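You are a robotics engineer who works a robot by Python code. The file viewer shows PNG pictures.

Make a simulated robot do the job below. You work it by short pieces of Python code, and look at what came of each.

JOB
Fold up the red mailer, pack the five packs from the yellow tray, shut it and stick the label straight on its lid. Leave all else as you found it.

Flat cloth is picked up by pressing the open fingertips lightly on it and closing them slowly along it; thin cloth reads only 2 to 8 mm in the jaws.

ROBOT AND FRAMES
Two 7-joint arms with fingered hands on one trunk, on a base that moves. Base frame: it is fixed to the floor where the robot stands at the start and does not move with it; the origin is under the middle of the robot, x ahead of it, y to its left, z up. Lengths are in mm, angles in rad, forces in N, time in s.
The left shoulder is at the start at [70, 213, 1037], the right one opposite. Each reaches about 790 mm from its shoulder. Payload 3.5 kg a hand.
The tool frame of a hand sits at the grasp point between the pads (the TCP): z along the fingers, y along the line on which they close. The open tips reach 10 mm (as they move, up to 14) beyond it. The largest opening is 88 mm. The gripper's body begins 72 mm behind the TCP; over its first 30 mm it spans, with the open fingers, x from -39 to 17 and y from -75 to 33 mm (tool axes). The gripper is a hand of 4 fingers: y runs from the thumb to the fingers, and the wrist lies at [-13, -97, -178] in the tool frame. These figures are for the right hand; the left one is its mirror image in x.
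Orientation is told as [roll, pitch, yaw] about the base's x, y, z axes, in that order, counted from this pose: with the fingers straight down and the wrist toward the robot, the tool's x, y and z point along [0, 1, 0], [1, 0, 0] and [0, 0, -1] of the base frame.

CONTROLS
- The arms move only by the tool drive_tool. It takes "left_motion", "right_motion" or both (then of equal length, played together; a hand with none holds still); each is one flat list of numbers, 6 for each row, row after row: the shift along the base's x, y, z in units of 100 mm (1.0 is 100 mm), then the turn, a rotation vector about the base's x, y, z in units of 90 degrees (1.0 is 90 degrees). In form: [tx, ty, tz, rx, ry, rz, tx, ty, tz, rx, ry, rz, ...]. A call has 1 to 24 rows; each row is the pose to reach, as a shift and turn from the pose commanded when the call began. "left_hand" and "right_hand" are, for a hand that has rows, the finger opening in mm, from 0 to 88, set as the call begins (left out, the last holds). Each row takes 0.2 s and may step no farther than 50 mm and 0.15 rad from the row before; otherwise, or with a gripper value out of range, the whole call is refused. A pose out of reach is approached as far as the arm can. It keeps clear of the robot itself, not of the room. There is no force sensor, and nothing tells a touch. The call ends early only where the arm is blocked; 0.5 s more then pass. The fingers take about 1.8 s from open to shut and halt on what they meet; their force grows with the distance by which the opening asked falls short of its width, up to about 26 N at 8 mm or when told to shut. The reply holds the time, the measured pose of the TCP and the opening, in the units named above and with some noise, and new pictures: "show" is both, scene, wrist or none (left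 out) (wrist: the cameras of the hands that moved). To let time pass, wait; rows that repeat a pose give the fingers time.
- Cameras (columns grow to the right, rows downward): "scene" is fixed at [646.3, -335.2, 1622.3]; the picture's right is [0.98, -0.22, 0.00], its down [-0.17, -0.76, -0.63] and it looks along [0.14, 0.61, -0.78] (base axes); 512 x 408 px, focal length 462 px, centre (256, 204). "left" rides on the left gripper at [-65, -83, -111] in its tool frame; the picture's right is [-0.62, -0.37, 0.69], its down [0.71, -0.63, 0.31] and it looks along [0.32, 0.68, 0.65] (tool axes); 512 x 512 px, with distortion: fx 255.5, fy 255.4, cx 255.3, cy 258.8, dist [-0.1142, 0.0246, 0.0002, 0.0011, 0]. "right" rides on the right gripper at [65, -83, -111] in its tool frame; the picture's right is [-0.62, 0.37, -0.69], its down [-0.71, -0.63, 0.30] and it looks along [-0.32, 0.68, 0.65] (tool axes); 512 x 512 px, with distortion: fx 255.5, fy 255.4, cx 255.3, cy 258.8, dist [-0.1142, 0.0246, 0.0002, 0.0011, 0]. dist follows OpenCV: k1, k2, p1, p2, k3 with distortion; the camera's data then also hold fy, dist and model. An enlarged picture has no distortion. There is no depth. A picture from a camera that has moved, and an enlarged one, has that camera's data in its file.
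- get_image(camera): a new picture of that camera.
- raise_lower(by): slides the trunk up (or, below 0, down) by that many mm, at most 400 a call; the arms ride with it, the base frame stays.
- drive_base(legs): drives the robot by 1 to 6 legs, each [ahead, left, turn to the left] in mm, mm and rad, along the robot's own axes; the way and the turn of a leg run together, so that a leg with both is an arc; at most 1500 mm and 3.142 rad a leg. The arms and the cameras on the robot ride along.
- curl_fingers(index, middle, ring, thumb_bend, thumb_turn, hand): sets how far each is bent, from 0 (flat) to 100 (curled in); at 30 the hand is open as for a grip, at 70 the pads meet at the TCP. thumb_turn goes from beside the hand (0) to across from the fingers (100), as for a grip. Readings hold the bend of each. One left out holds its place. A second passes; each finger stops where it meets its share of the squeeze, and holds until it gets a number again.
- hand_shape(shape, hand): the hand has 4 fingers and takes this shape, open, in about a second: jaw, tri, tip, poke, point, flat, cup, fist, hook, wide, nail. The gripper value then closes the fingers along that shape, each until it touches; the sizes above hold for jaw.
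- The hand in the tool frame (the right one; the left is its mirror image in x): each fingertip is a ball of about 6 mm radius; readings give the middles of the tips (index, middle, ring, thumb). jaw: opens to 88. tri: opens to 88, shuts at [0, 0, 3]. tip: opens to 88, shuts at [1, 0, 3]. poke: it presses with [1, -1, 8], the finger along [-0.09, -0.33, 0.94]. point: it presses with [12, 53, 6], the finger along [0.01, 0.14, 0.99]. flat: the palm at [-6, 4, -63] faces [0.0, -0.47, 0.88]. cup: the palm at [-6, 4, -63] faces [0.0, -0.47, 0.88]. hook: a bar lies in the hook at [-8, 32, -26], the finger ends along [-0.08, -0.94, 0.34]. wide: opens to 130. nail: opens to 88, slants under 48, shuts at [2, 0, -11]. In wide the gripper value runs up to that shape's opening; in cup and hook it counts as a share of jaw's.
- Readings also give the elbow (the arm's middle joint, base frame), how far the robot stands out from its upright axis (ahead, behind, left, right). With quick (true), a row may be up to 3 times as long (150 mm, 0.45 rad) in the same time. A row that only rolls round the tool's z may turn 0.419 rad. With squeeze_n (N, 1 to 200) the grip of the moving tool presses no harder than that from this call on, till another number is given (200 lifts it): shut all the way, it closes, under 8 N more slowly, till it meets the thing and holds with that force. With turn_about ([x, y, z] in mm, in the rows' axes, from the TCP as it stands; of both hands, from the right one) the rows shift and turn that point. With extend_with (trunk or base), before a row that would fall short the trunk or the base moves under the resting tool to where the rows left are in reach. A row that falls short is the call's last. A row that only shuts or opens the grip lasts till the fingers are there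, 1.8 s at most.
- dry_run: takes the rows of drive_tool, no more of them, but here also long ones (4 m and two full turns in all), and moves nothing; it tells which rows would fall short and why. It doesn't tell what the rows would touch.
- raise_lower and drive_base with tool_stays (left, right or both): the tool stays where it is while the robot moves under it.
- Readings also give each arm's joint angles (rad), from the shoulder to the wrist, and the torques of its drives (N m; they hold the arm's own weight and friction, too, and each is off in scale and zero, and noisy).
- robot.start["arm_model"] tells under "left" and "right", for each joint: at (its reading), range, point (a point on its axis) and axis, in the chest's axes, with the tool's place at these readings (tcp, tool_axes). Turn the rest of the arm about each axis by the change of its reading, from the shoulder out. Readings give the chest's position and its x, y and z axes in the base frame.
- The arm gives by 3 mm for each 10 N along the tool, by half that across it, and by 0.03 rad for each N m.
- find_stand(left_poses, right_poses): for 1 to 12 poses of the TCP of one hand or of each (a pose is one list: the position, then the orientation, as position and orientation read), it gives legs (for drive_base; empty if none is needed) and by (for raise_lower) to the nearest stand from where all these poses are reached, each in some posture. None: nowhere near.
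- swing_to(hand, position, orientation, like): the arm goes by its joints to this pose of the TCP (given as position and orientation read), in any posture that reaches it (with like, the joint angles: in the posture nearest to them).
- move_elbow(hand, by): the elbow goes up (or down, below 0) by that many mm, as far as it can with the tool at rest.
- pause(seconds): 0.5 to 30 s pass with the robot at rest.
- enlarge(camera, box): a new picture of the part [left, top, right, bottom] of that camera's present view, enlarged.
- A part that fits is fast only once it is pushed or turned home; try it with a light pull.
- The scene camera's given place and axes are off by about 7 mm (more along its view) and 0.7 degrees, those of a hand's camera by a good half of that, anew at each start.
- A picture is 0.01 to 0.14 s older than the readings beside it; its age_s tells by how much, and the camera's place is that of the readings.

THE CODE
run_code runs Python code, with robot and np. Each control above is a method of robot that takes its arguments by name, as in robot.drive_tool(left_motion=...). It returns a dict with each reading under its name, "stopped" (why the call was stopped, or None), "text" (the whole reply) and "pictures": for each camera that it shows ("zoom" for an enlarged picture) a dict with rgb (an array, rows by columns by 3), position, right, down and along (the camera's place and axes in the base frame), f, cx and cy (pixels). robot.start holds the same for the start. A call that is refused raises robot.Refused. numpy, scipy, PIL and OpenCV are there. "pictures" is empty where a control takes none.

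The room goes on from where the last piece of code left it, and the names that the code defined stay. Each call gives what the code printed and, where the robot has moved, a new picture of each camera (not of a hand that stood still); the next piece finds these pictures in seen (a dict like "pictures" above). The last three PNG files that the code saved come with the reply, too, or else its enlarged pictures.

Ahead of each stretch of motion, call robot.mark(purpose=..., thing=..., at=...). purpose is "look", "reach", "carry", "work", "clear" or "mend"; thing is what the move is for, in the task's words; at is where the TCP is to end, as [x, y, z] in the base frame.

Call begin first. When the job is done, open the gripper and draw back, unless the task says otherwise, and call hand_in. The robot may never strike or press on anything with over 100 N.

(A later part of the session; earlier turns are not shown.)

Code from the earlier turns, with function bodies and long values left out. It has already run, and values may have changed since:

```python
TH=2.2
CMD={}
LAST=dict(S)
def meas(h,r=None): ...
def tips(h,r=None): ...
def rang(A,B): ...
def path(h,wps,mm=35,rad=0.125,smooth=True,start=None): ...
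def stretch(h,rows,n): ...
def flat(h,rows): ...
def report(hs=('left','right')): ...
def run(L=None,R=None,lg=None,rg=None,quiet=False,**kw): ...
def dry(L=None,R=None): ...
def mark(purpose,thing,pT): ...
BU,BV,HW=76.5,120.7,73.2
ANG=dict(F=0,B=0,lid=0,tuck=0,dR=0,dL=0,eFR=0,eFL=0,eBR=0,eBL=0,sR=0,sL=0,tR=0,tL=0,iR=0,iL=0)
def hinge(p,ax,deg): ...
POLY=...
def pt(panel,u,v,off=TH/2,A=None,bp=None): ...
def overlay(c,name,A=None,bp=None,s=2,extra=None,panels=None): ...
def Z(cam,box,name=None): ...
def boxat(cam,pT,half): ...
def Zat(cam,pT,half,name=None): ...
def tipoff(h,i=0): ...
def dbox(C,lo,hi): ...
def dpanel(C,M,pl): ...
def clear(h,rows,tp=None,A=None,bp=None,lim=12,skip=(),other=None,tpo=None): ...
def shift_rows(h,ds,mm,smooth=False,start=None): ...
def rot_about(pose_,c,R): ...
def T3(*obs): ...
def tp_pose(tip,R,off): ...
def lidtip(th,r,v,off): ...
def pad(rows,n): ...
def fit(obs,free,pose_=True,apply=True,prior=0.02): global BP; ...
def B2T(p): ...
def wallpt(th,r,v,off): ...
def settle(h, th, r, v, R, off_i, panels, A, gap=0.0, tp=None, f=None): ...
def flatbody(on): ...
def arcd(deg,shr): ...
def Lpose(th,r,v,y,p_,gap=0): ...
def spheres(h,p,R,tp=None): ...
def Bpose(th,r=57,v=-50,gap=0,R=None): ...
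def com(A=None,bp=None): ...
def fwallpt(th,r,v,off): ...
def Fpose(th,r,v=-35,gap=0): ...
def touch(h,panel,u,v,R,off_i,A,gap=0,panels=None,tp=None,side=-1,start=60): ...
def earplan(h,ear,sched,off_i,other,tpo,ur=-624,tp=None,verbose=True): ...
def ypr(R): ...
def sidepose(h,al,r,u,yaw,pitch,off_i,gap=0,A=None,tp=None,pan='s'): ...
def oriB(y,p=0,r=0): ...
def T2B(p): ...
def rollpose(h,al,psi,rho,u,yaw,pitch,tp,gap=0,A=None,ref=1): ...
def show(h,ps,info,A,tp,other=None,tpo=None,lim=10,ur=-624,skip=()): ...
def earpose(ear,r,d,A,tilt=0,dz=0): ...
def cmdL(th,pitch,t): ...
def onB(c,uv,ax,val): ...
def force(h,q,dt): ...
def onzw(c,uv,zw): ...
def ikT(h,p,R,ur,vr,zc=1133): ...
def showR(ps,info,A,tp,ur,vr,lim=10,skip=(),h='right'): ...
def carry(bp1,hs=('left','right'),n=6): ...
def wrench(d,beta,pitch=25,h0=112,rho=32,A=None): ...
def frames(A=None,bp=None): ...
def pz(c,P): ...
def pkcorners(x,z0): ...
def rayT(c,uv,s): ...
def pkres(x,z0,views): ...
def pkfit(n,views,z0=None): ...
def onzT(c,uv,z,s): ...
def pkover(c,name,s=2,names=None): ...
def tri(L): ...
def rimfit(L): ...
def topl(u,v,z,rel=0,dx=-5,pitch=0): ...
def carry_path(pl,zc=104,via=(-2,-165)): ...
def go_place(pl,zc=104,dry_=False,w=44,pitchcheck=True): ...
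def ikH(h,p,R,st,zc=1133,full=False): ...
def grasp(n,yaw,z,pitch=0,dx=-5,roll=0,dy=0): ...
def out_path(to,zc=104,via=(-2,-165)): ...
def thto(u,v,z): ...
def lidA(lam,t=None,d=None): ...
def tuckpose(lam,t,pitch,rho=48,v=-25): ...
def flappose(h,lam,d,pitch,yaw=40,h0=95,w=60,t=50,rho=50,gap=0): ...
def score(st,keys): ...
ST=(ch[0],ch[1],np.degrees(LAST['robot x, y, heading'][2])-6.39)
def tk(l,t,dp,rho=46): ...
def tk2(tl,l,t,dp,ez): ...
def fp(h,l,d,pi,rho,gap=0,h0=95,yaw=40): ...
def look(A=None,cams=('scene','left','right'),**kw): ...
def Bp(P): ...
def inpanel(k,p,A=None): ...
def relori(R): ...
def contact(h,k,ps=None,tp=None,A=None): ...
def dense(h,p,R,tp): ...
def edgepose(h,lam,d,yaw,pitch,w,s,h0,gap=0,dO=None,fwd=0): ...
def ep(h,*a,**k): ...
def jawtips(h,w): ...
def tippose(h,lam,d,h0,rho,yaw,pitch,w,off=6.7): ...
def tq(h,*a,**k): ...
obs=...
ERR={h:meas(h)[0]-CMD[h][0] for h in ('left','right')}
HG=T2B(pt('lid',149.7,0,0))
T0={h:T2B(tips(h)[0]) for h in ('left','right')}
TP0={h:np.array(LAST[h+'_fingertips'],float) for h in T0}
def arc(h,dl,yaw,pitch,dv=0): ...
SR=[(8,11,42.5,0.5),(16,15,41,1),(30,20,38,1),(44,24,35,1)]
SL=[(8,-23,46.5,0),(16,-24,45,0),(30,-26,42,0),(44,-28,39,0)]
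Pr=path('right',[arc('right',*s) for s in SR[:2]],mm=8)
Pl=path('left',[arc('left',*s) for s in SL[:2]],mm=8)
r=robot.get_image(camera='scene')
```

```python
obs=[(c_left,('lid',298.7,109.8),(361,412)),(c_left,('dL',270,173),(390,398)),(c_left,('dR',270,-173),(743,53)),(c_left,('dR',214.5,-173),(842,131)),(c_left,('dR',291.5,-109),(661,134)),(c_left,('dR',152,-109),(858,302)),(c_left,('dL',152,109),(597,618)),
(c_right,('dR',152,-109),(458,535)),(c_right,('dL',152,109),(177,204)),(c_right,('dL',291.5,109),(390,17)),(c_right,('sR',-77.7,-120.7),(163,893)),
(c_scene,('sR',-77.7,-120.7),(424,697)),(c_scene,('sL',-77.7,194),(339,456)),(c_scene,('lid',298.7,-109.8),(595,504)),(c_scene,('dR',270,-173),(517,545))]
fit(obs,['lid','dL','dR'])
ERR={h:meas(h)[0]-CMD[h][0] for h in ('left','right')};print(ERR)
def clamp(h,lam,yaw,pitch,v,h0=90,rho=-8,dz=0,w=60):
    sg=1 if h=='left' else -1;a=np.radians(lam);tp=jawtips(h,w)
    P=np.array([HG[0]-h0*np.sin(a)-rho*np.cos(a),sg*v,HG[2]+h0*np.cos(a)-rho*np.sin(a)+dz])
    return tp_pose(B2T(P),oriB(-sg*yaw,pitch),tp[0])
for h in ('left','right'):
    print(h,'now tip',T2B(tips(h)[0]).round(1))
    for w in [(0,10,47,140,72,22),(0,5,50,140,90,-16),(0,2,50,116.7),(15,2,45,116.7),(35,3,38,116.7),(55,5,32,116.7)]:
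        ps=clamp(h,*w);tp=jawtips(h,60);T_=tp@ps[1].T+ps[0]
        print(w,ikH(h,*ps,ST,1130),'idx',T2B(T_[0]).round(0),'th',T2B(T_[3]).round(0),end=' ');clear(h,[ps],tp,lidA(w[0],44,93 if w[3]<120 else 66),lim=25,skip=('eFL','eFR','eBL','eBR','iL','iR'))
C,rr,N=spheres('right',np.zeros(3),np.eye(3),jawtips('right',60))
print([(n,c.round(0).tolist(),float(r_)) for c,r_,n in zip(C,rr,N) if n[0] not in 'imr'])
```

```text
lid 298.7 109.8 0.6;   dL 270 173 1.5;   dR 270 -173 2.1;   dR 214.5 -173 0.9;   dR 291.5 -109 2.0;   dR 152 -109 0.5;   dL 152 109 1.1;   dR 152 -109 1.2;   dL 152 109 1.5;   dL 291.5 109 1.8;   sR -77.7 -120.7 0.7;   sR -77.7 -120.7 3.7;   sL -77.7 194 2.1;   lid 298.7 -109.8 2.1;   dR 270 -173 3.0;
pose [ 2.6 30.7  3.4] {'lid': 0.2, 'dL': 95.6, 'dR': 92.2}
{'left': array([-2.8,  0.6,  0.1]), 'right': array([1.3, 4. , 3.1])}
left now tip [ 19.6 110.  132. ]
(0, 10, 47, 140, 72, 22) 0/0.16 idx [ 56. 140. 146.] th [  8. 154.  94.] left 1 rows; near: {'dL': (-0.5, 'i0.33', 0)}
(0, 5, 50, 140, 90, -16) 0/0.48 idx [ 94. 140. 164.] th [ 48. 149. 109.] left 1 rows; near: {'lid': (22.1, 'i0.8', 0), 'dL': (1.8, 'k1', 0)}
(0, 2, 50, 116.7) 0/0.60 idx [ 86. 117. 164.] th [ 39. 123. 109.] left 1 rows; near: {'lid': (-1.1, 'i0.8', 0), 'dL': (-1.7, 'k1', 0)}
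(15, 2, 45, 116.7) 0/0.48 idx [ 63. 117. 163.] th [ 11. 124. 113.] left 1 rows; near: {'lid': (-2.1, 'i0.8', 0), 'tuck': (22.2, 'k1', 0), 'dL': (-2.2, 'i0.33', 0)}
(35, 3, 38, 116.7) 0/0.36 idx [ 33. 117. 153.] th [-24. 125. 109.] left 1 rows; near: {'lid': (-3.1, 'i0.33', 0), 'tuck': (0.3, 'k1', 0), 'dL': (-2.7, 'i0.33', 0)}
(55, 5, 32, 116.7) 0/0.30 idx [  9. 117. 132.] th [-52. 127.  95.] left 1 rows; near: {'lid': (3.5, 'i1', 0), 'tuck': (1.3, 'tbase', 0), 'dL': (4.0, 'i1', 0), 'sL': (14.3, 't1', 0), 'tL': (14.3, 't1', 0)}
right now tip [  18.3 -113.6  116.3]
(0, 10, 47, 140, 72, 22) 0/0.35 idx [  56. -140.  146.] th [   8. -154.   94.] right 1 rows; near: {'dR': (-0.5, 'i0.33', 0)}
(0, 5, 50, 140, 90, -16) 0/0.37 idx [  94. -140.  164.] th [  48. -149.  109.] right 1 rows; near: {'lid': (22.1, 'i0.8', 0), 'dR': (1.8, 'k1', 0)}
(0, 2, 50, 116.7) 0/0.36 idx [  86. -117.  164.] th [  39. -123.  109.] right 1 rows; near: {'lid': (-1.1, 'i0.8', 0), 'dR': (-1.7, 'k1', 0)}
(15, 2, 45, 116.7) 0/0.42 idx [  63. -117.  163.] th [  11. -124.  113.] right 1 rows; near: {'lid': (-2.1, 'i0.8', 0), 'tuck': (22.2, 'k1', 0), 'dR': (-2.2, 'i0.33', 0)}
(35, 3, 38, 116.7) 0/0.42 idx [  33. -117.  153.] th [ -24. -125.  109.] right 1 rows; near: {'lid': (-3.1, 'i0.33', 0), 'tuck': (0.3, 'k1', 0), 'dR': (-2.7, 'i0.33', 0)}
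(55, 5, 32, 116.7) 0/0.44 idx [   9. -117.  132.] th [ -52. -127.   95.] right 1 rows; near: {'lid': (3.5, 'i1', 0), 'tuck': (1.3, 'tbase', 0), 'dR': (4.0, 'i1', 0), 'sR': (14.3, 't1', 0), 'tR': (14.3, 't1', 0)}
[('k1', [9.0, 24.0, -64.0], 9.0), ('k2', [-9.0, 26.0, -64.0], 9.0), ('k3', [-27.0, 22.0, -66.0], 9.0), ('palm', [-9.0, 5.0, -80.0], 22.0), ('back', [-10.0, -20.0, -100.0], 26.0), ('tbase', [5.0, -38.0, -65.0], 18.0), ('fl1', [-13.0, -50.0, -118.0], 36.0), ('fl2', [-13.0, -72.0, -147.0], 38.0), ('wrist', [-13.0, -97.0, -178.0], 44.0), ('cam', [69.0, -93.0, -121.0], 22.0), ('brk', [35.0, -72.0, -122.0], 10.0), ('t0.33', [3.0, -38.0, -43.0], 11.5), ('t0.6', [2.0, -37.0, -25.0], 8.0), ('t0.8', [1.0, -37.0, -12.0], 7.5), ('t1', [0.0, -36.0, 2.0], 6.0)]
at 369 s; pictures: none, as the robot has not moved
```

```python
WID={'left':60,'right':96};H0={'left':90,'right':94}
def clamp(h,lam,yaw,pitch,v,h0=None,rho=0,dz=0,s=9):
    sg=1 if h=='left' else -1;a=np.radians(lam);tp=jawtips(h,WID[h]);h0=H0[h] if h0 is None else h0
    kn=np.array([-sg*5,24,-64.]);e=(kn-tp[0]);e/=np.linalg.norm(e);m=tp[0]+s*e
    P=np.array([HG[0]-h0*np.sin(a)-rho*np.cos(a),sg*v,HG[2]+h0*np.cos(a)-rho*np.sin(a)+dz])
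    return tp_pose(B2T(P),oriB(-sg*yaw,pitch),m)
def cq(h,*a,**k):
    ps=clamp(h,*a,**k);return (ps[0]-ERR[h],ps[1])
WP={'right':[(-1,14,43,127,60,48),(-1,9,44,138,78,22),(-1,5,44,136,90,-3),(-1,2,44,120,94,-1),(-1,2,44,113.7,94,0)],
    'left':[(-1,20,47,127,68,46),(-1,11,50,138,79,22),(-1,5,52,136,88,-3),(-1,2,52,120,90,-1),(-1,2,52,113.7,90,0)]}
PP={}
for h in WP:
    PP[h]=path(h,[cq(h,*w) for w in WP[h]],mm=16);k='dL' if h=='left' else 'dR';tp=jawtips(h,WID[h])
    for p,R in PP[h]:
        C,rr,N=dense(h,p+ERR[h],R,tp)
        for d in range(46,110):
            dd=dpanel(C,frames(lidA(-1,44,d))[k],POLY[k])-rr
            if d==46: inside=False
            if dd.min()<-1.5: inside=True
            elif inside: break
        print(h,T2B(p+ERR[h]+R@tp[0]).round(0),np.round(relori(R)),'d',d,N[dd.argmin()])
dry(L=PP['left'],R=PP['right'])
```

```text
right [  34. -122.  128.] [14. 42.] d 83 i0.8
right [  46. -128.  135.] [13. 43.] d 76 i0.6
right [  58. -135.  144.] [10. 44.] d 71 i0.6-
right [  72. -137.  152.] [ 8. 44.] d 69 i0.33-
right [  89. -137.  159.] [ 6. 44.] d 71 k1
right [  91. -129.  164.] [ 3. 44.] d 80 k1
right [  88. -114.  165.] [ 2. 44.] d 109 i1-
left [ 32. 120. 135.] [-22.  46.] d 84 i1
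left [ 45. 127. 140.] [-18.  48.] d 75 i0.6-
left [ 58. 134. 146.] [-14.  49.] d 69 i0.33
left [ 73. 137. 152.] [-9. 50.] d 68 i0.33-
left [ 89. 136. 157.] [-6. 52.] d 69 k1
left [ 90. 129. 159.] [-3. 52.] d 78 k1
left [ 88. 113. 160.] [-2. 52.] d 109 i1-
7 rows: every row is in reach
left fingertips at the last pose, as now bent (base frame): [[762.0, 248.0, 940.0], [760.0, 263.0, 941.0], [756.0, 275.0, 943.0], [717.0, 247.0, 884.0]]
right fingertips at the last pose, as now bent (base frame): [[802.0, 24.0, 948.0], [805.0, 11.0, 947.0], [805.0, -3.0, 949.0], [726.0, 3.0, 873.0]]
at 369 s; pictures: scene
```

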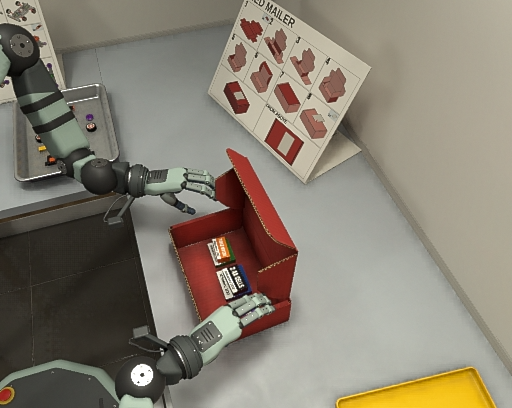

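```python
for h in WP:
    W=[list(w) for w in WP[h][:4]];W[1][3]=141;W[2][3]=139;W[3][3]=119.5
    PP[h]=path(h,[cq(h,*w) for w in W],mm=15)
mark('mend','lid of the red mailer',PP['right'][-1][0])
run(L=PP['left'],R=PP['right'])
look(lidA(-1,44,90))
print(LAST['right_fingertips'],LAST['left_fingertips'])
```

```text
left p [ 60.7 158.4 133.9] err [-2.1 -0.5  0.8] aerr 0.1 w 58.2 q [1.57, 0.6, 0.63, 1.8, -1.28, 1.11, -1.96]
   tips [[85.5, 154.2, 161.5], [84.2, 168.1, 159.4], [83.2, 182.0, 162.2], [39.8, 156.9, 103.1]] bend [43.0, 43.0, 43.0, 44.0, 99.0]
right p [ 60.3 -90.7 130. ] err [0.2 3.9 5.2] aerr 0.2 w 96.8 q [1.65, 0.48, 0.85, 1.82, -0.5, 1.17, -1.44]
   tips [[97.4, -82.3, 166.4], [100.5, -96.3, 167.2], [99.8, -110.4, 169.4], [20.9, -94.8, 93.8]] bend [28.0, 27.0, 27.0, 17.0, 97.0]
[[5.0, 52.4, 0.0], [-9.2, 54.3, 0.6], [-23.2, 54.4, -2.4], [-0.5, -53.6, -1.4]] [[-4.9, 36.9, 2.4], [9.1, 34.7, 3.0], [23.0, 36.5, 0.7], [-0.9, -37.2, 2.5]]
at 371 s; pictures: scene, right, left, scene_o.png, left_o.png, right_o.png
```

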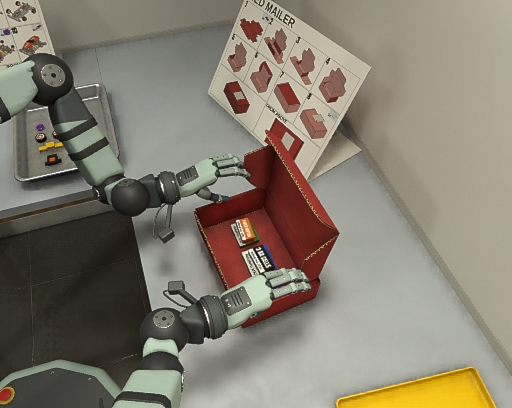

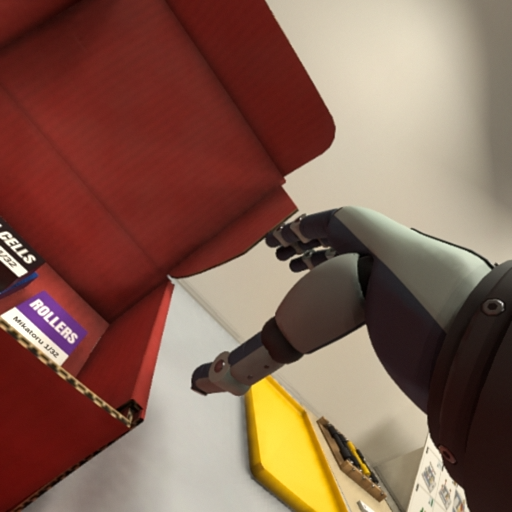

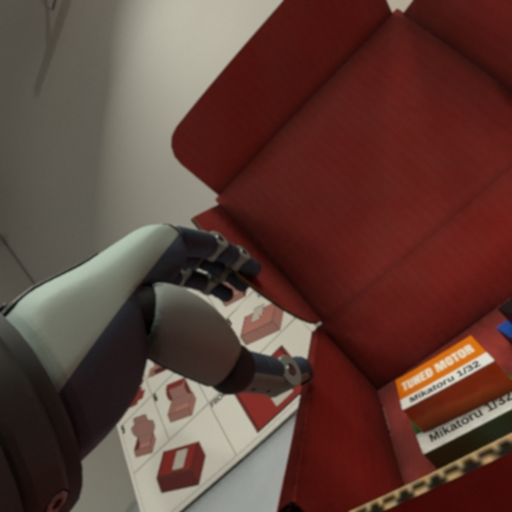

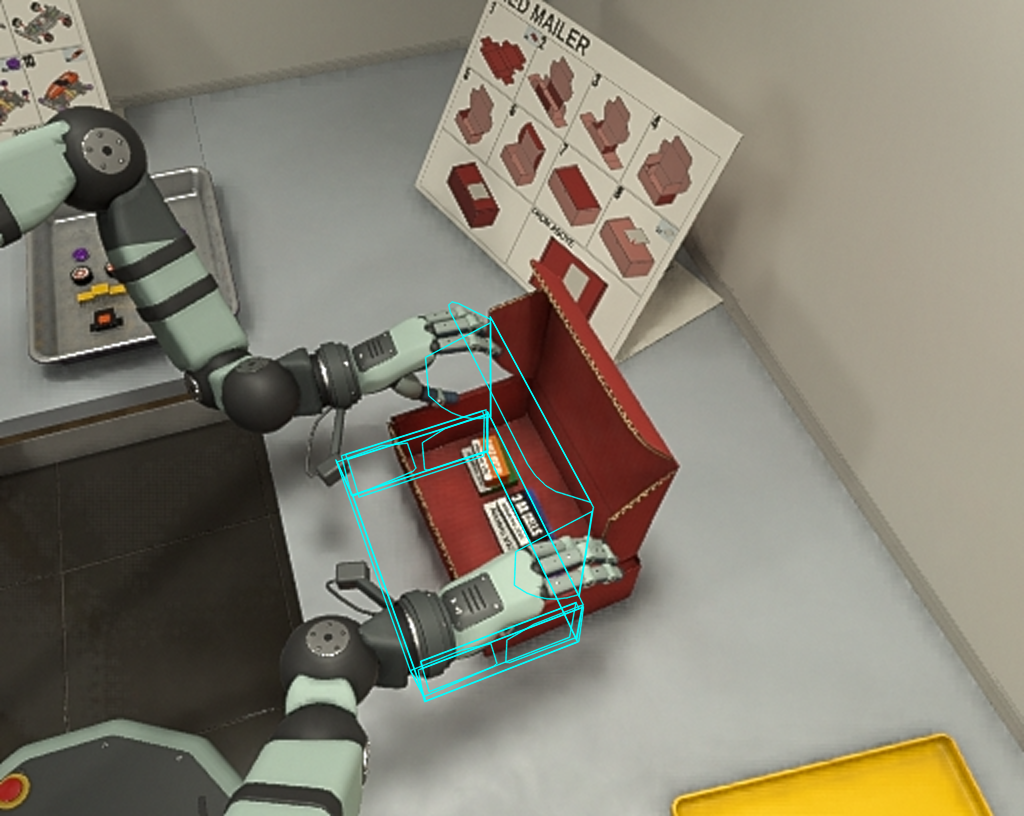

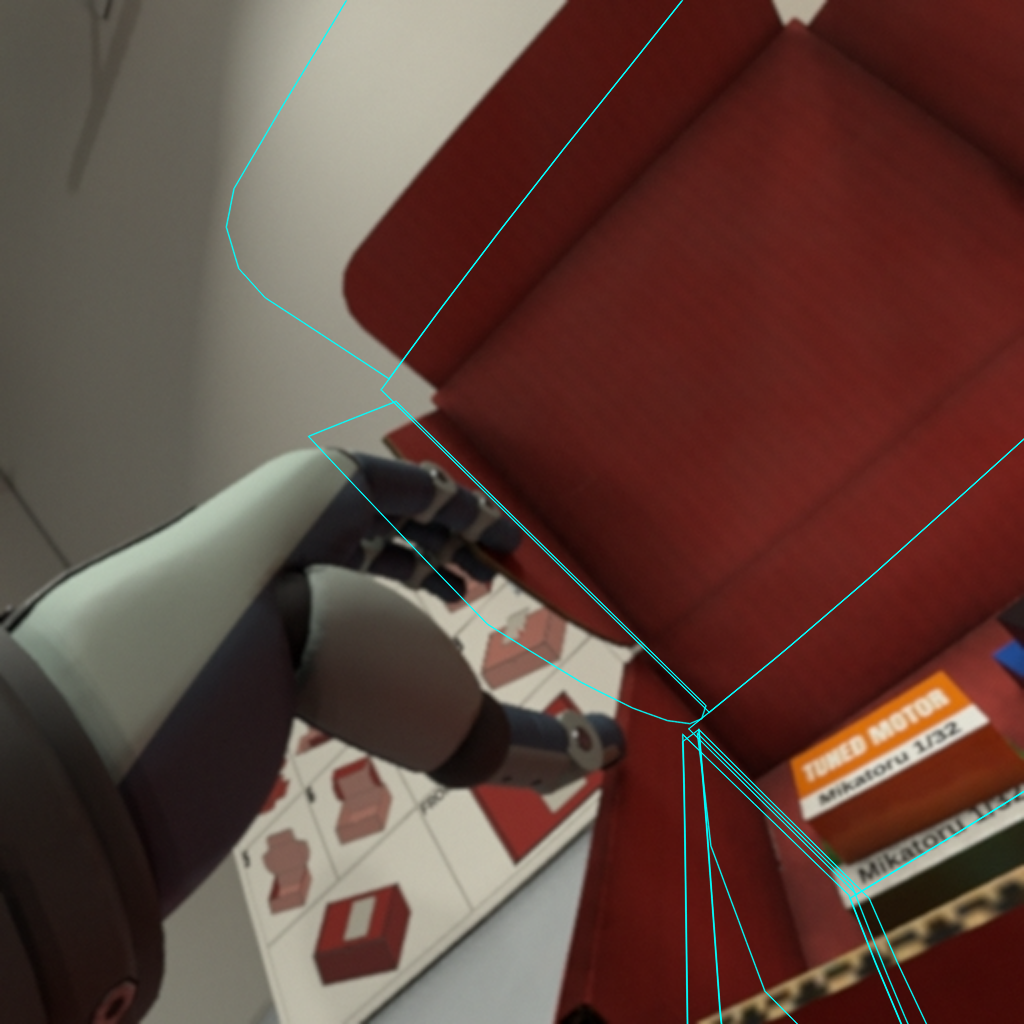

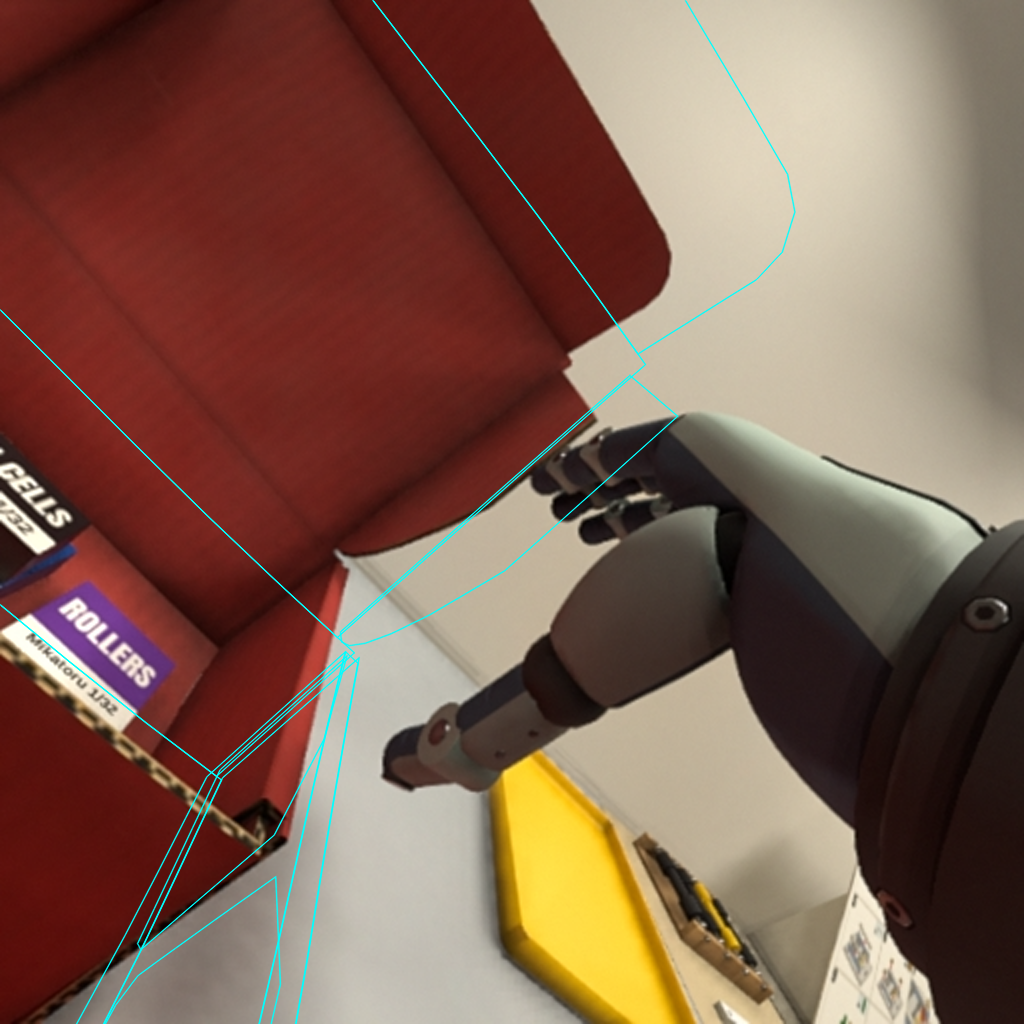

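```python
obs=[(c_left,('lid',298.7,109.8),(432,401)),(c_left,('dL',270,173),(385,440)),(c_left,('dL',152,109),(638,645)),(c_left,('lid',298.7,-109.8),(795,19)),
(c_right,('lid',298.7,-109.8),(572,364)),(c_right,('dR',270,-173),(596,420)),(c_right,('dR',152,-109),(337,551)),(c_right,('sR',-77.7,-194),(285,840)),
(c_scene,('sR',-77.7,-120.7),(490,657)),(c_scene,('sL',-77.7,194),(390,419)),(c_scene,('lid',298.7,-109.8),(677,466)),(c_scene,('dR',270,-173),(609,521)),(c_scene,('dL',270,173),(492,311)),(c_scene,('sR',77.7,-194),(640,560)),(c_scene,('sR',77.7,-120.7),(632,595))]
BP=[60,50,8];ANG.update(dL=65,dR=65)
fit(obs,['lid','dL','dR','tilt'])
for h,k,sg in (('left','dL',1),('right','dR',-1)):
    print(h,Bp(tips(h)).round(1).tolist(),np.round(relori(meas(h)[1]),1),'tip in flap',[(inpanel(k,t)-[149.7,sg*109,TH/2]).round(1).tolist() for t in tips(h)[:3]])
look(cams=('scene','right'));Zat('left',tips('left')[1],50,'zl.png')
```

```text
lid 298.7 109.8 15.5;   dL 270 173 13.6;   dL 152 109 14.7;   lid 298.7 -109.8 7.0;   lid 298.7 -109.8 8.8;   dR 270 -173 1.7;   dR 152 -109 1.0;   sR -77.7 -194 3.4;   sR -77.7 -120.7 6.8;   sL -77.7 194 9.5;   lid 298.7 -109.8 6.0;   dR 270 -173 1.6;   dL 270 173 8.0;   sR 77.7 -194 7.2;   sR 77.7 -120.7 9.0;
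pose [64.5 48.2  4.4] {'lid': -2.5, 'dL': 86.3, 'dR': 71.1, 'tilt': 1.0}
left [[29.0, 104.1, 161.5], [28.8, 118.1, 159.4], [28.9, 132.0, 162.2], [-16.3, 110.4, 103.1]] [-3.1 52. ] tip in flap [[82.5, 57.7, 8.6], [80.4, 58.6, -5.4], [83.2, 59.7, -19.3]]
right [[22.8, -132.6, 166.4], [24.9, -146.8, 167.2], [23.1, -160.8, 169.4], [-54.3, -139.2, 93.8]] [ 1.2 43.9] tip in flap [[86.8, -68.9, -1.4], [87.8, -71.6, -15.5], [89.9, -78.0, -28.1]]
at 371 s; pictures: scene_o.png, right_o.png, zl.png
```

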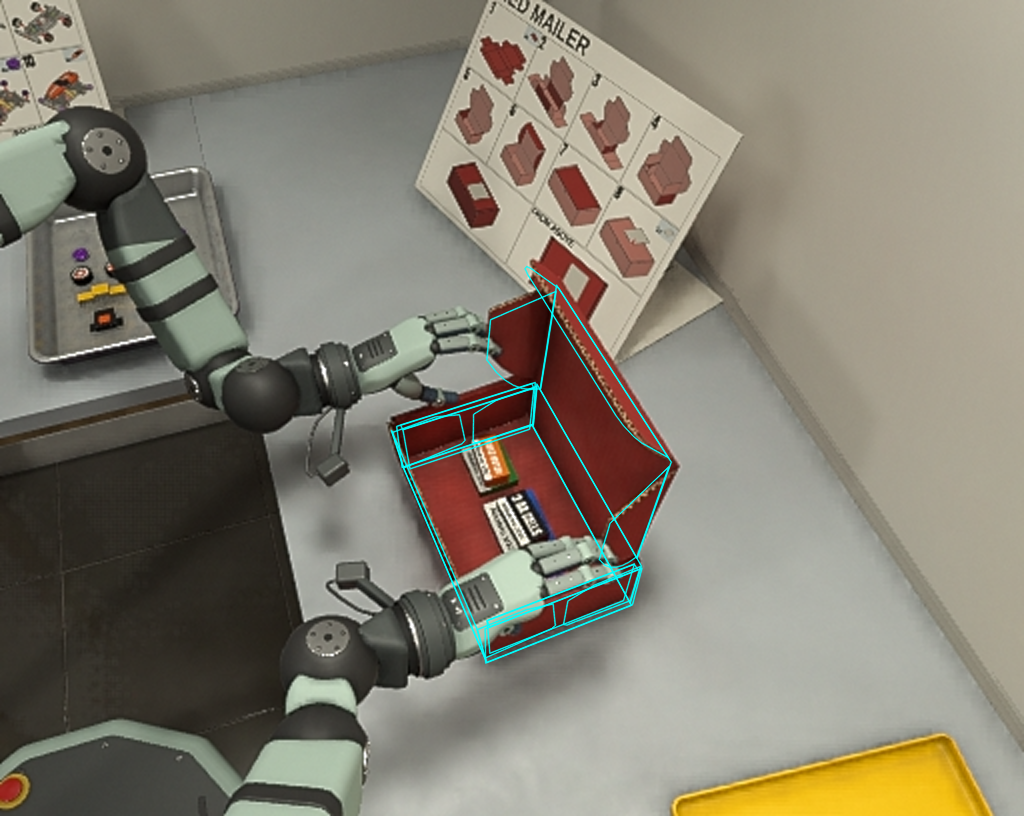

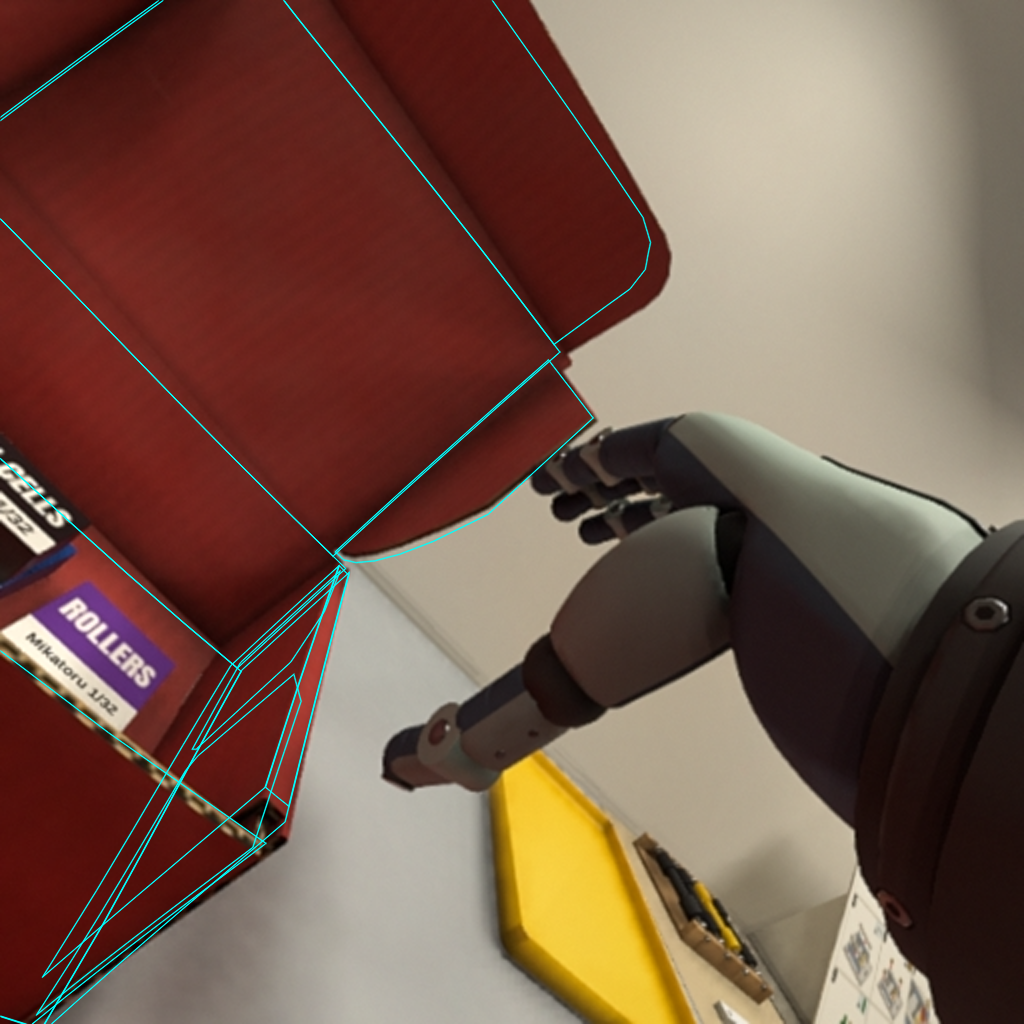

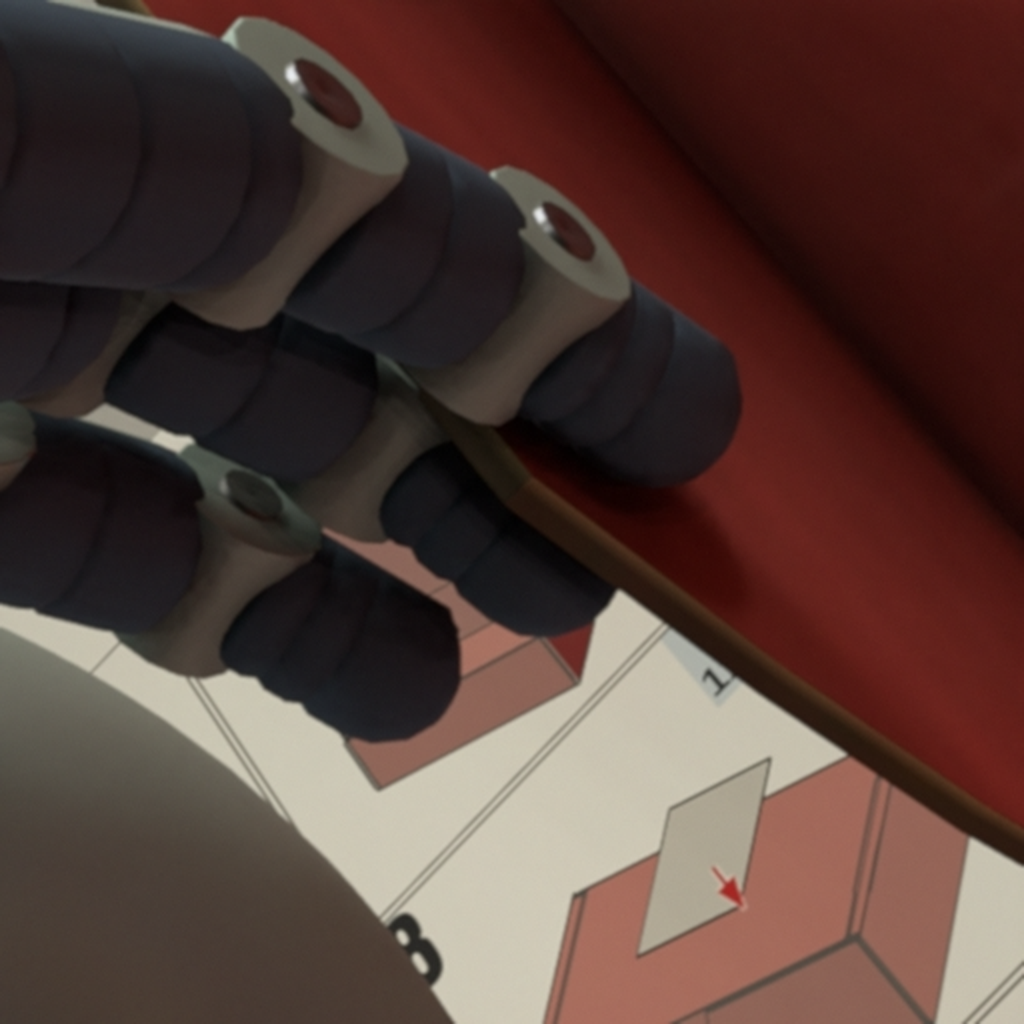

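```python
print(BU,BV)
fit(obs,['lid','dL','dR','tilt','rl'])
for h,k,sg in (('left','dL',1),('right','dR',-1)):
    print(h,Bp(tips(h)).round(1).tolist(),np.round(relori(meas(h)[1]),1),'tip in flap',[(inpanel(k,t)-[149.7,sg*109,TH/2]).round(1).tolist() for t in tips(h)[:3]])
look()
```

```text
76.5 120.7
   lid 298.7 109.8 15.2;   dL 270 173 13.7;   dL 152 109 14.5;   lid 298.7 -109.8 6.1;   lid 298.7 -109.8 8.8;   dR 270 -173 3.4;   dR 152 -109 2.9;   sR -77.7 -194 3.4;   sR -77.7 -120.7 6.4;   sL -77.7 194 9.2;   lid 298.7 -109.8 4.9;   dR 270 -173 2.1;   dL 270 173 8.4;   sR 77.7 -194 7.4;   sR 77.7 -120.7 8.7;
pose [64.5 49.1  4.6] {'lid': -2.1, 'dL': 85.7, 'dR': 72.3, 'tilt': 1.2, 'rl': -0.5}
left [[29.4, 103.0, 161.5], [29.3, 117.0, 159.4], [29.4, 131.0, 162.2], [-15.9, 109.5, 103.1]] [-3.3 52. ] tip in flap [[82.8, 57.3, 8.9], [80.6, 58.3, -5.1], [83.3, 59.5, -19.0]]
right [[22.2, -133.6, 166.4], [24.1, -147.8, 167.2], [22.3, -161.8, 169.4], [-55.1, -139.9, 93.8]] [ 1.  43.9] tip in flap [[89.1, -69.5, -2.2], [90.3, -72.0, -16.3], [92.4, -78.2, -29.0]]
at 371 s; pictures: scene_o.png, left_o.png, right_o.png
```

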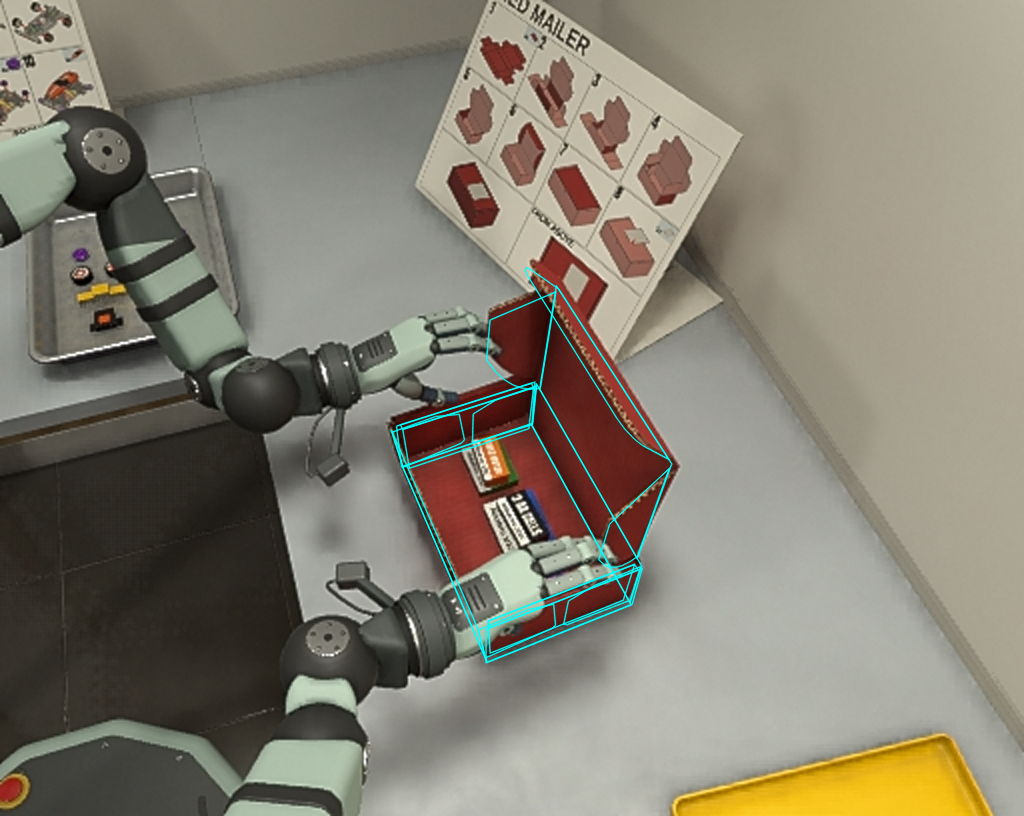

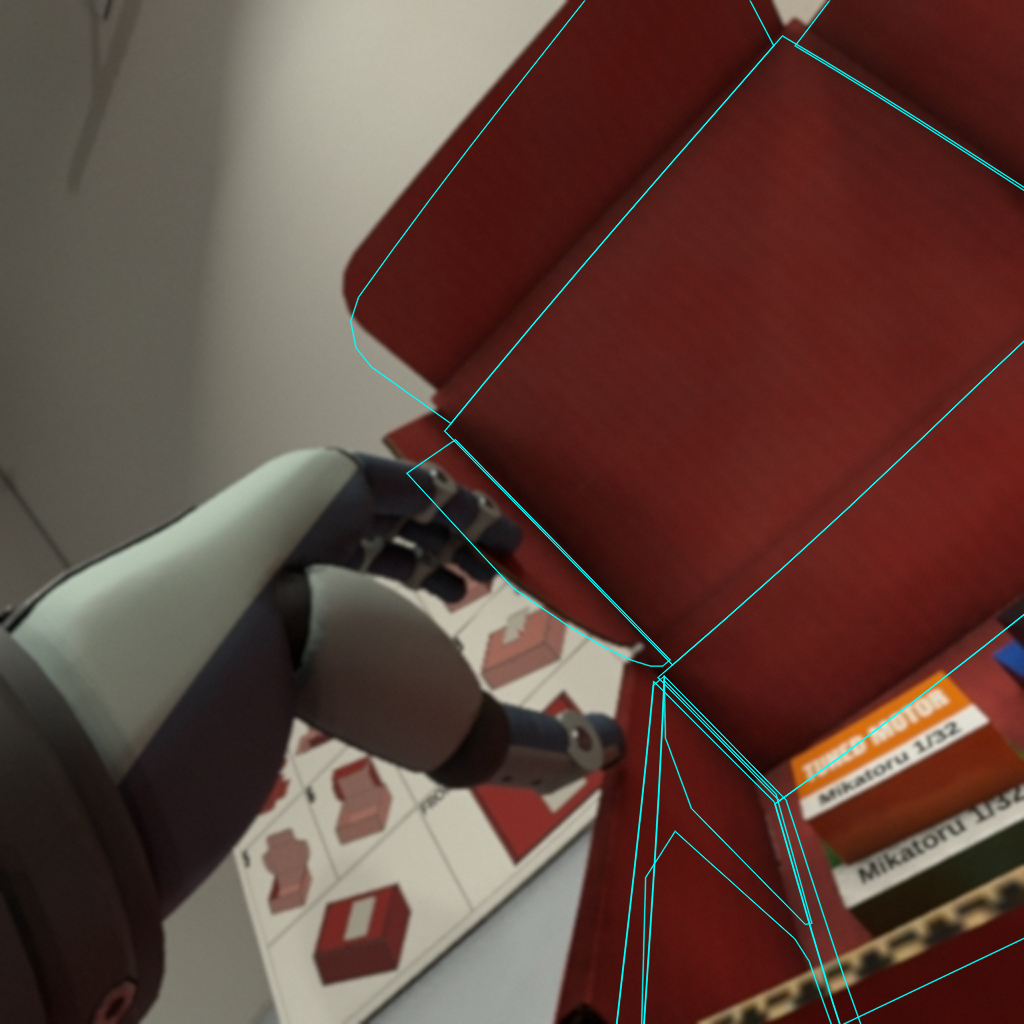

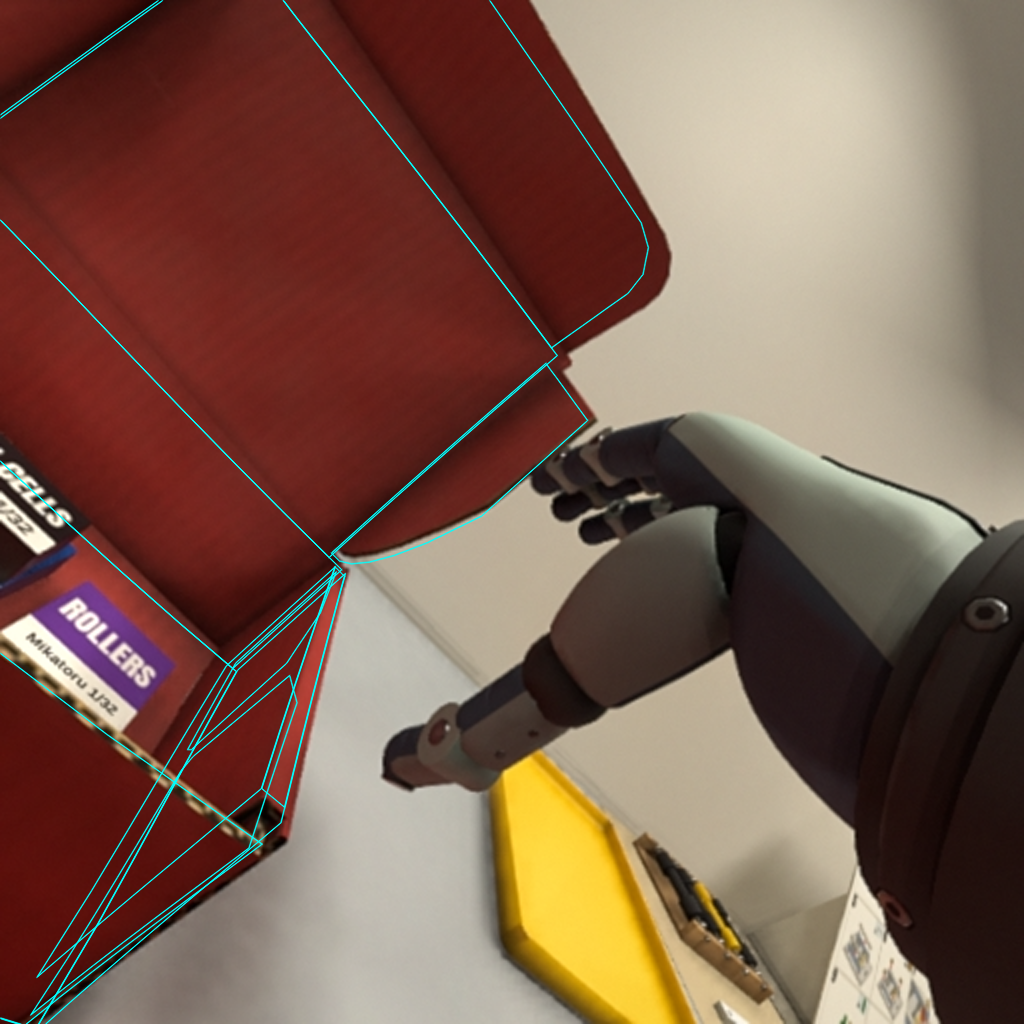

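```python
_fr2=frames
def frames(A=None,bp=None):
    F=_fr2(A,bp);dz=dict(ANG,**(A or {})).get('dz',0)
    if dz:
        M=np.eye(4);M[2,3]=dz;F={k:M@v for k,v in F.items()}
    return F
ANG['dz']=10;ANG['rl']=-3
fit(obs,['lid','dL','dR','tilt','rl','dz'])
print('base corners z',[(u,v,round(pt('base',u,v,-TH/2)[2],1)) for u in (-76.5,76.5) for v in (-120.7,120.7)])
for h,k,sg in (('left','dL',1),('right','dR',-1)):
    print(h,Bp(tips(h)).round(1).tolist(),np.round(relori(meas(h)[1]),1),'tip in flap',[(inpanel(k,t)-[149.7,sg*109,TH/2]).round(1).tolist() for t in tips(h)[:3]])
print('left thumb to wall top',inpanel('tL',tips('left')[3]).round(1))
look()
```

```text
lid 298.7 109.8 1.1;   dL 270 173 2.3;   dL 152 109 3.2;   lid 298.7 -109.8 3.0;   lid 298.7 -109.8 2.7;   dR 270 -173 1.7;   dR 152 -109 3.3;   sR -77.7 -194 3.3;   sR -77.7 -120.7 3.3;   sL -77.7 194 2.9;   lid 298.7 -109.8 0.7;   dR 270 -173 1.5;   dL 270 173 2.4;   sR 77.7 -194 4.6;   sR 77.7 -120.7 1.6;
pose [65.2 53.5  5.4] {'lid': -4.3, 'dL': 83.5, 'dR': 77.2, 'tilt': -0.5, 'rl': -3.7, 'dz': 16.1}
base corners z [(-76.5, -120.7, np.float64(-0.9)), (-76.5, 120.7, np.float64(14.7)), (76.5, -120.7, np.float64(0.5)), (76.5, 120.7, np.float64(16.1))]
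left [[29.7, 98.2, 161.5], [29.8, 112.3, 159.4], [30.1, 126.2, 162.2], [-15.5, 105.4, 103.1]] [-4.1 52. ] tip in flap [[67.6, 54.0, 7.5], [64.5, 55.1, -6.3], [66.5, 56.6, -20.3]]
right [[19.2, -138.3, 166.4], [20.9, -152.5, 167.2], [18.9, -166.5, 169.4], [-58.1, -143.4, 93.8]] [ 0.1 43.9] tip in flap [[86.7, -69.5, -3.7], [88.6, -71.1, -17.8], [91.4, -76.4, -30.8]]
left thumb to wall top [-14.7 203.7 -13.1]
at 371 s; pictures: scene_o.png, left_o.png, right_o.png
```

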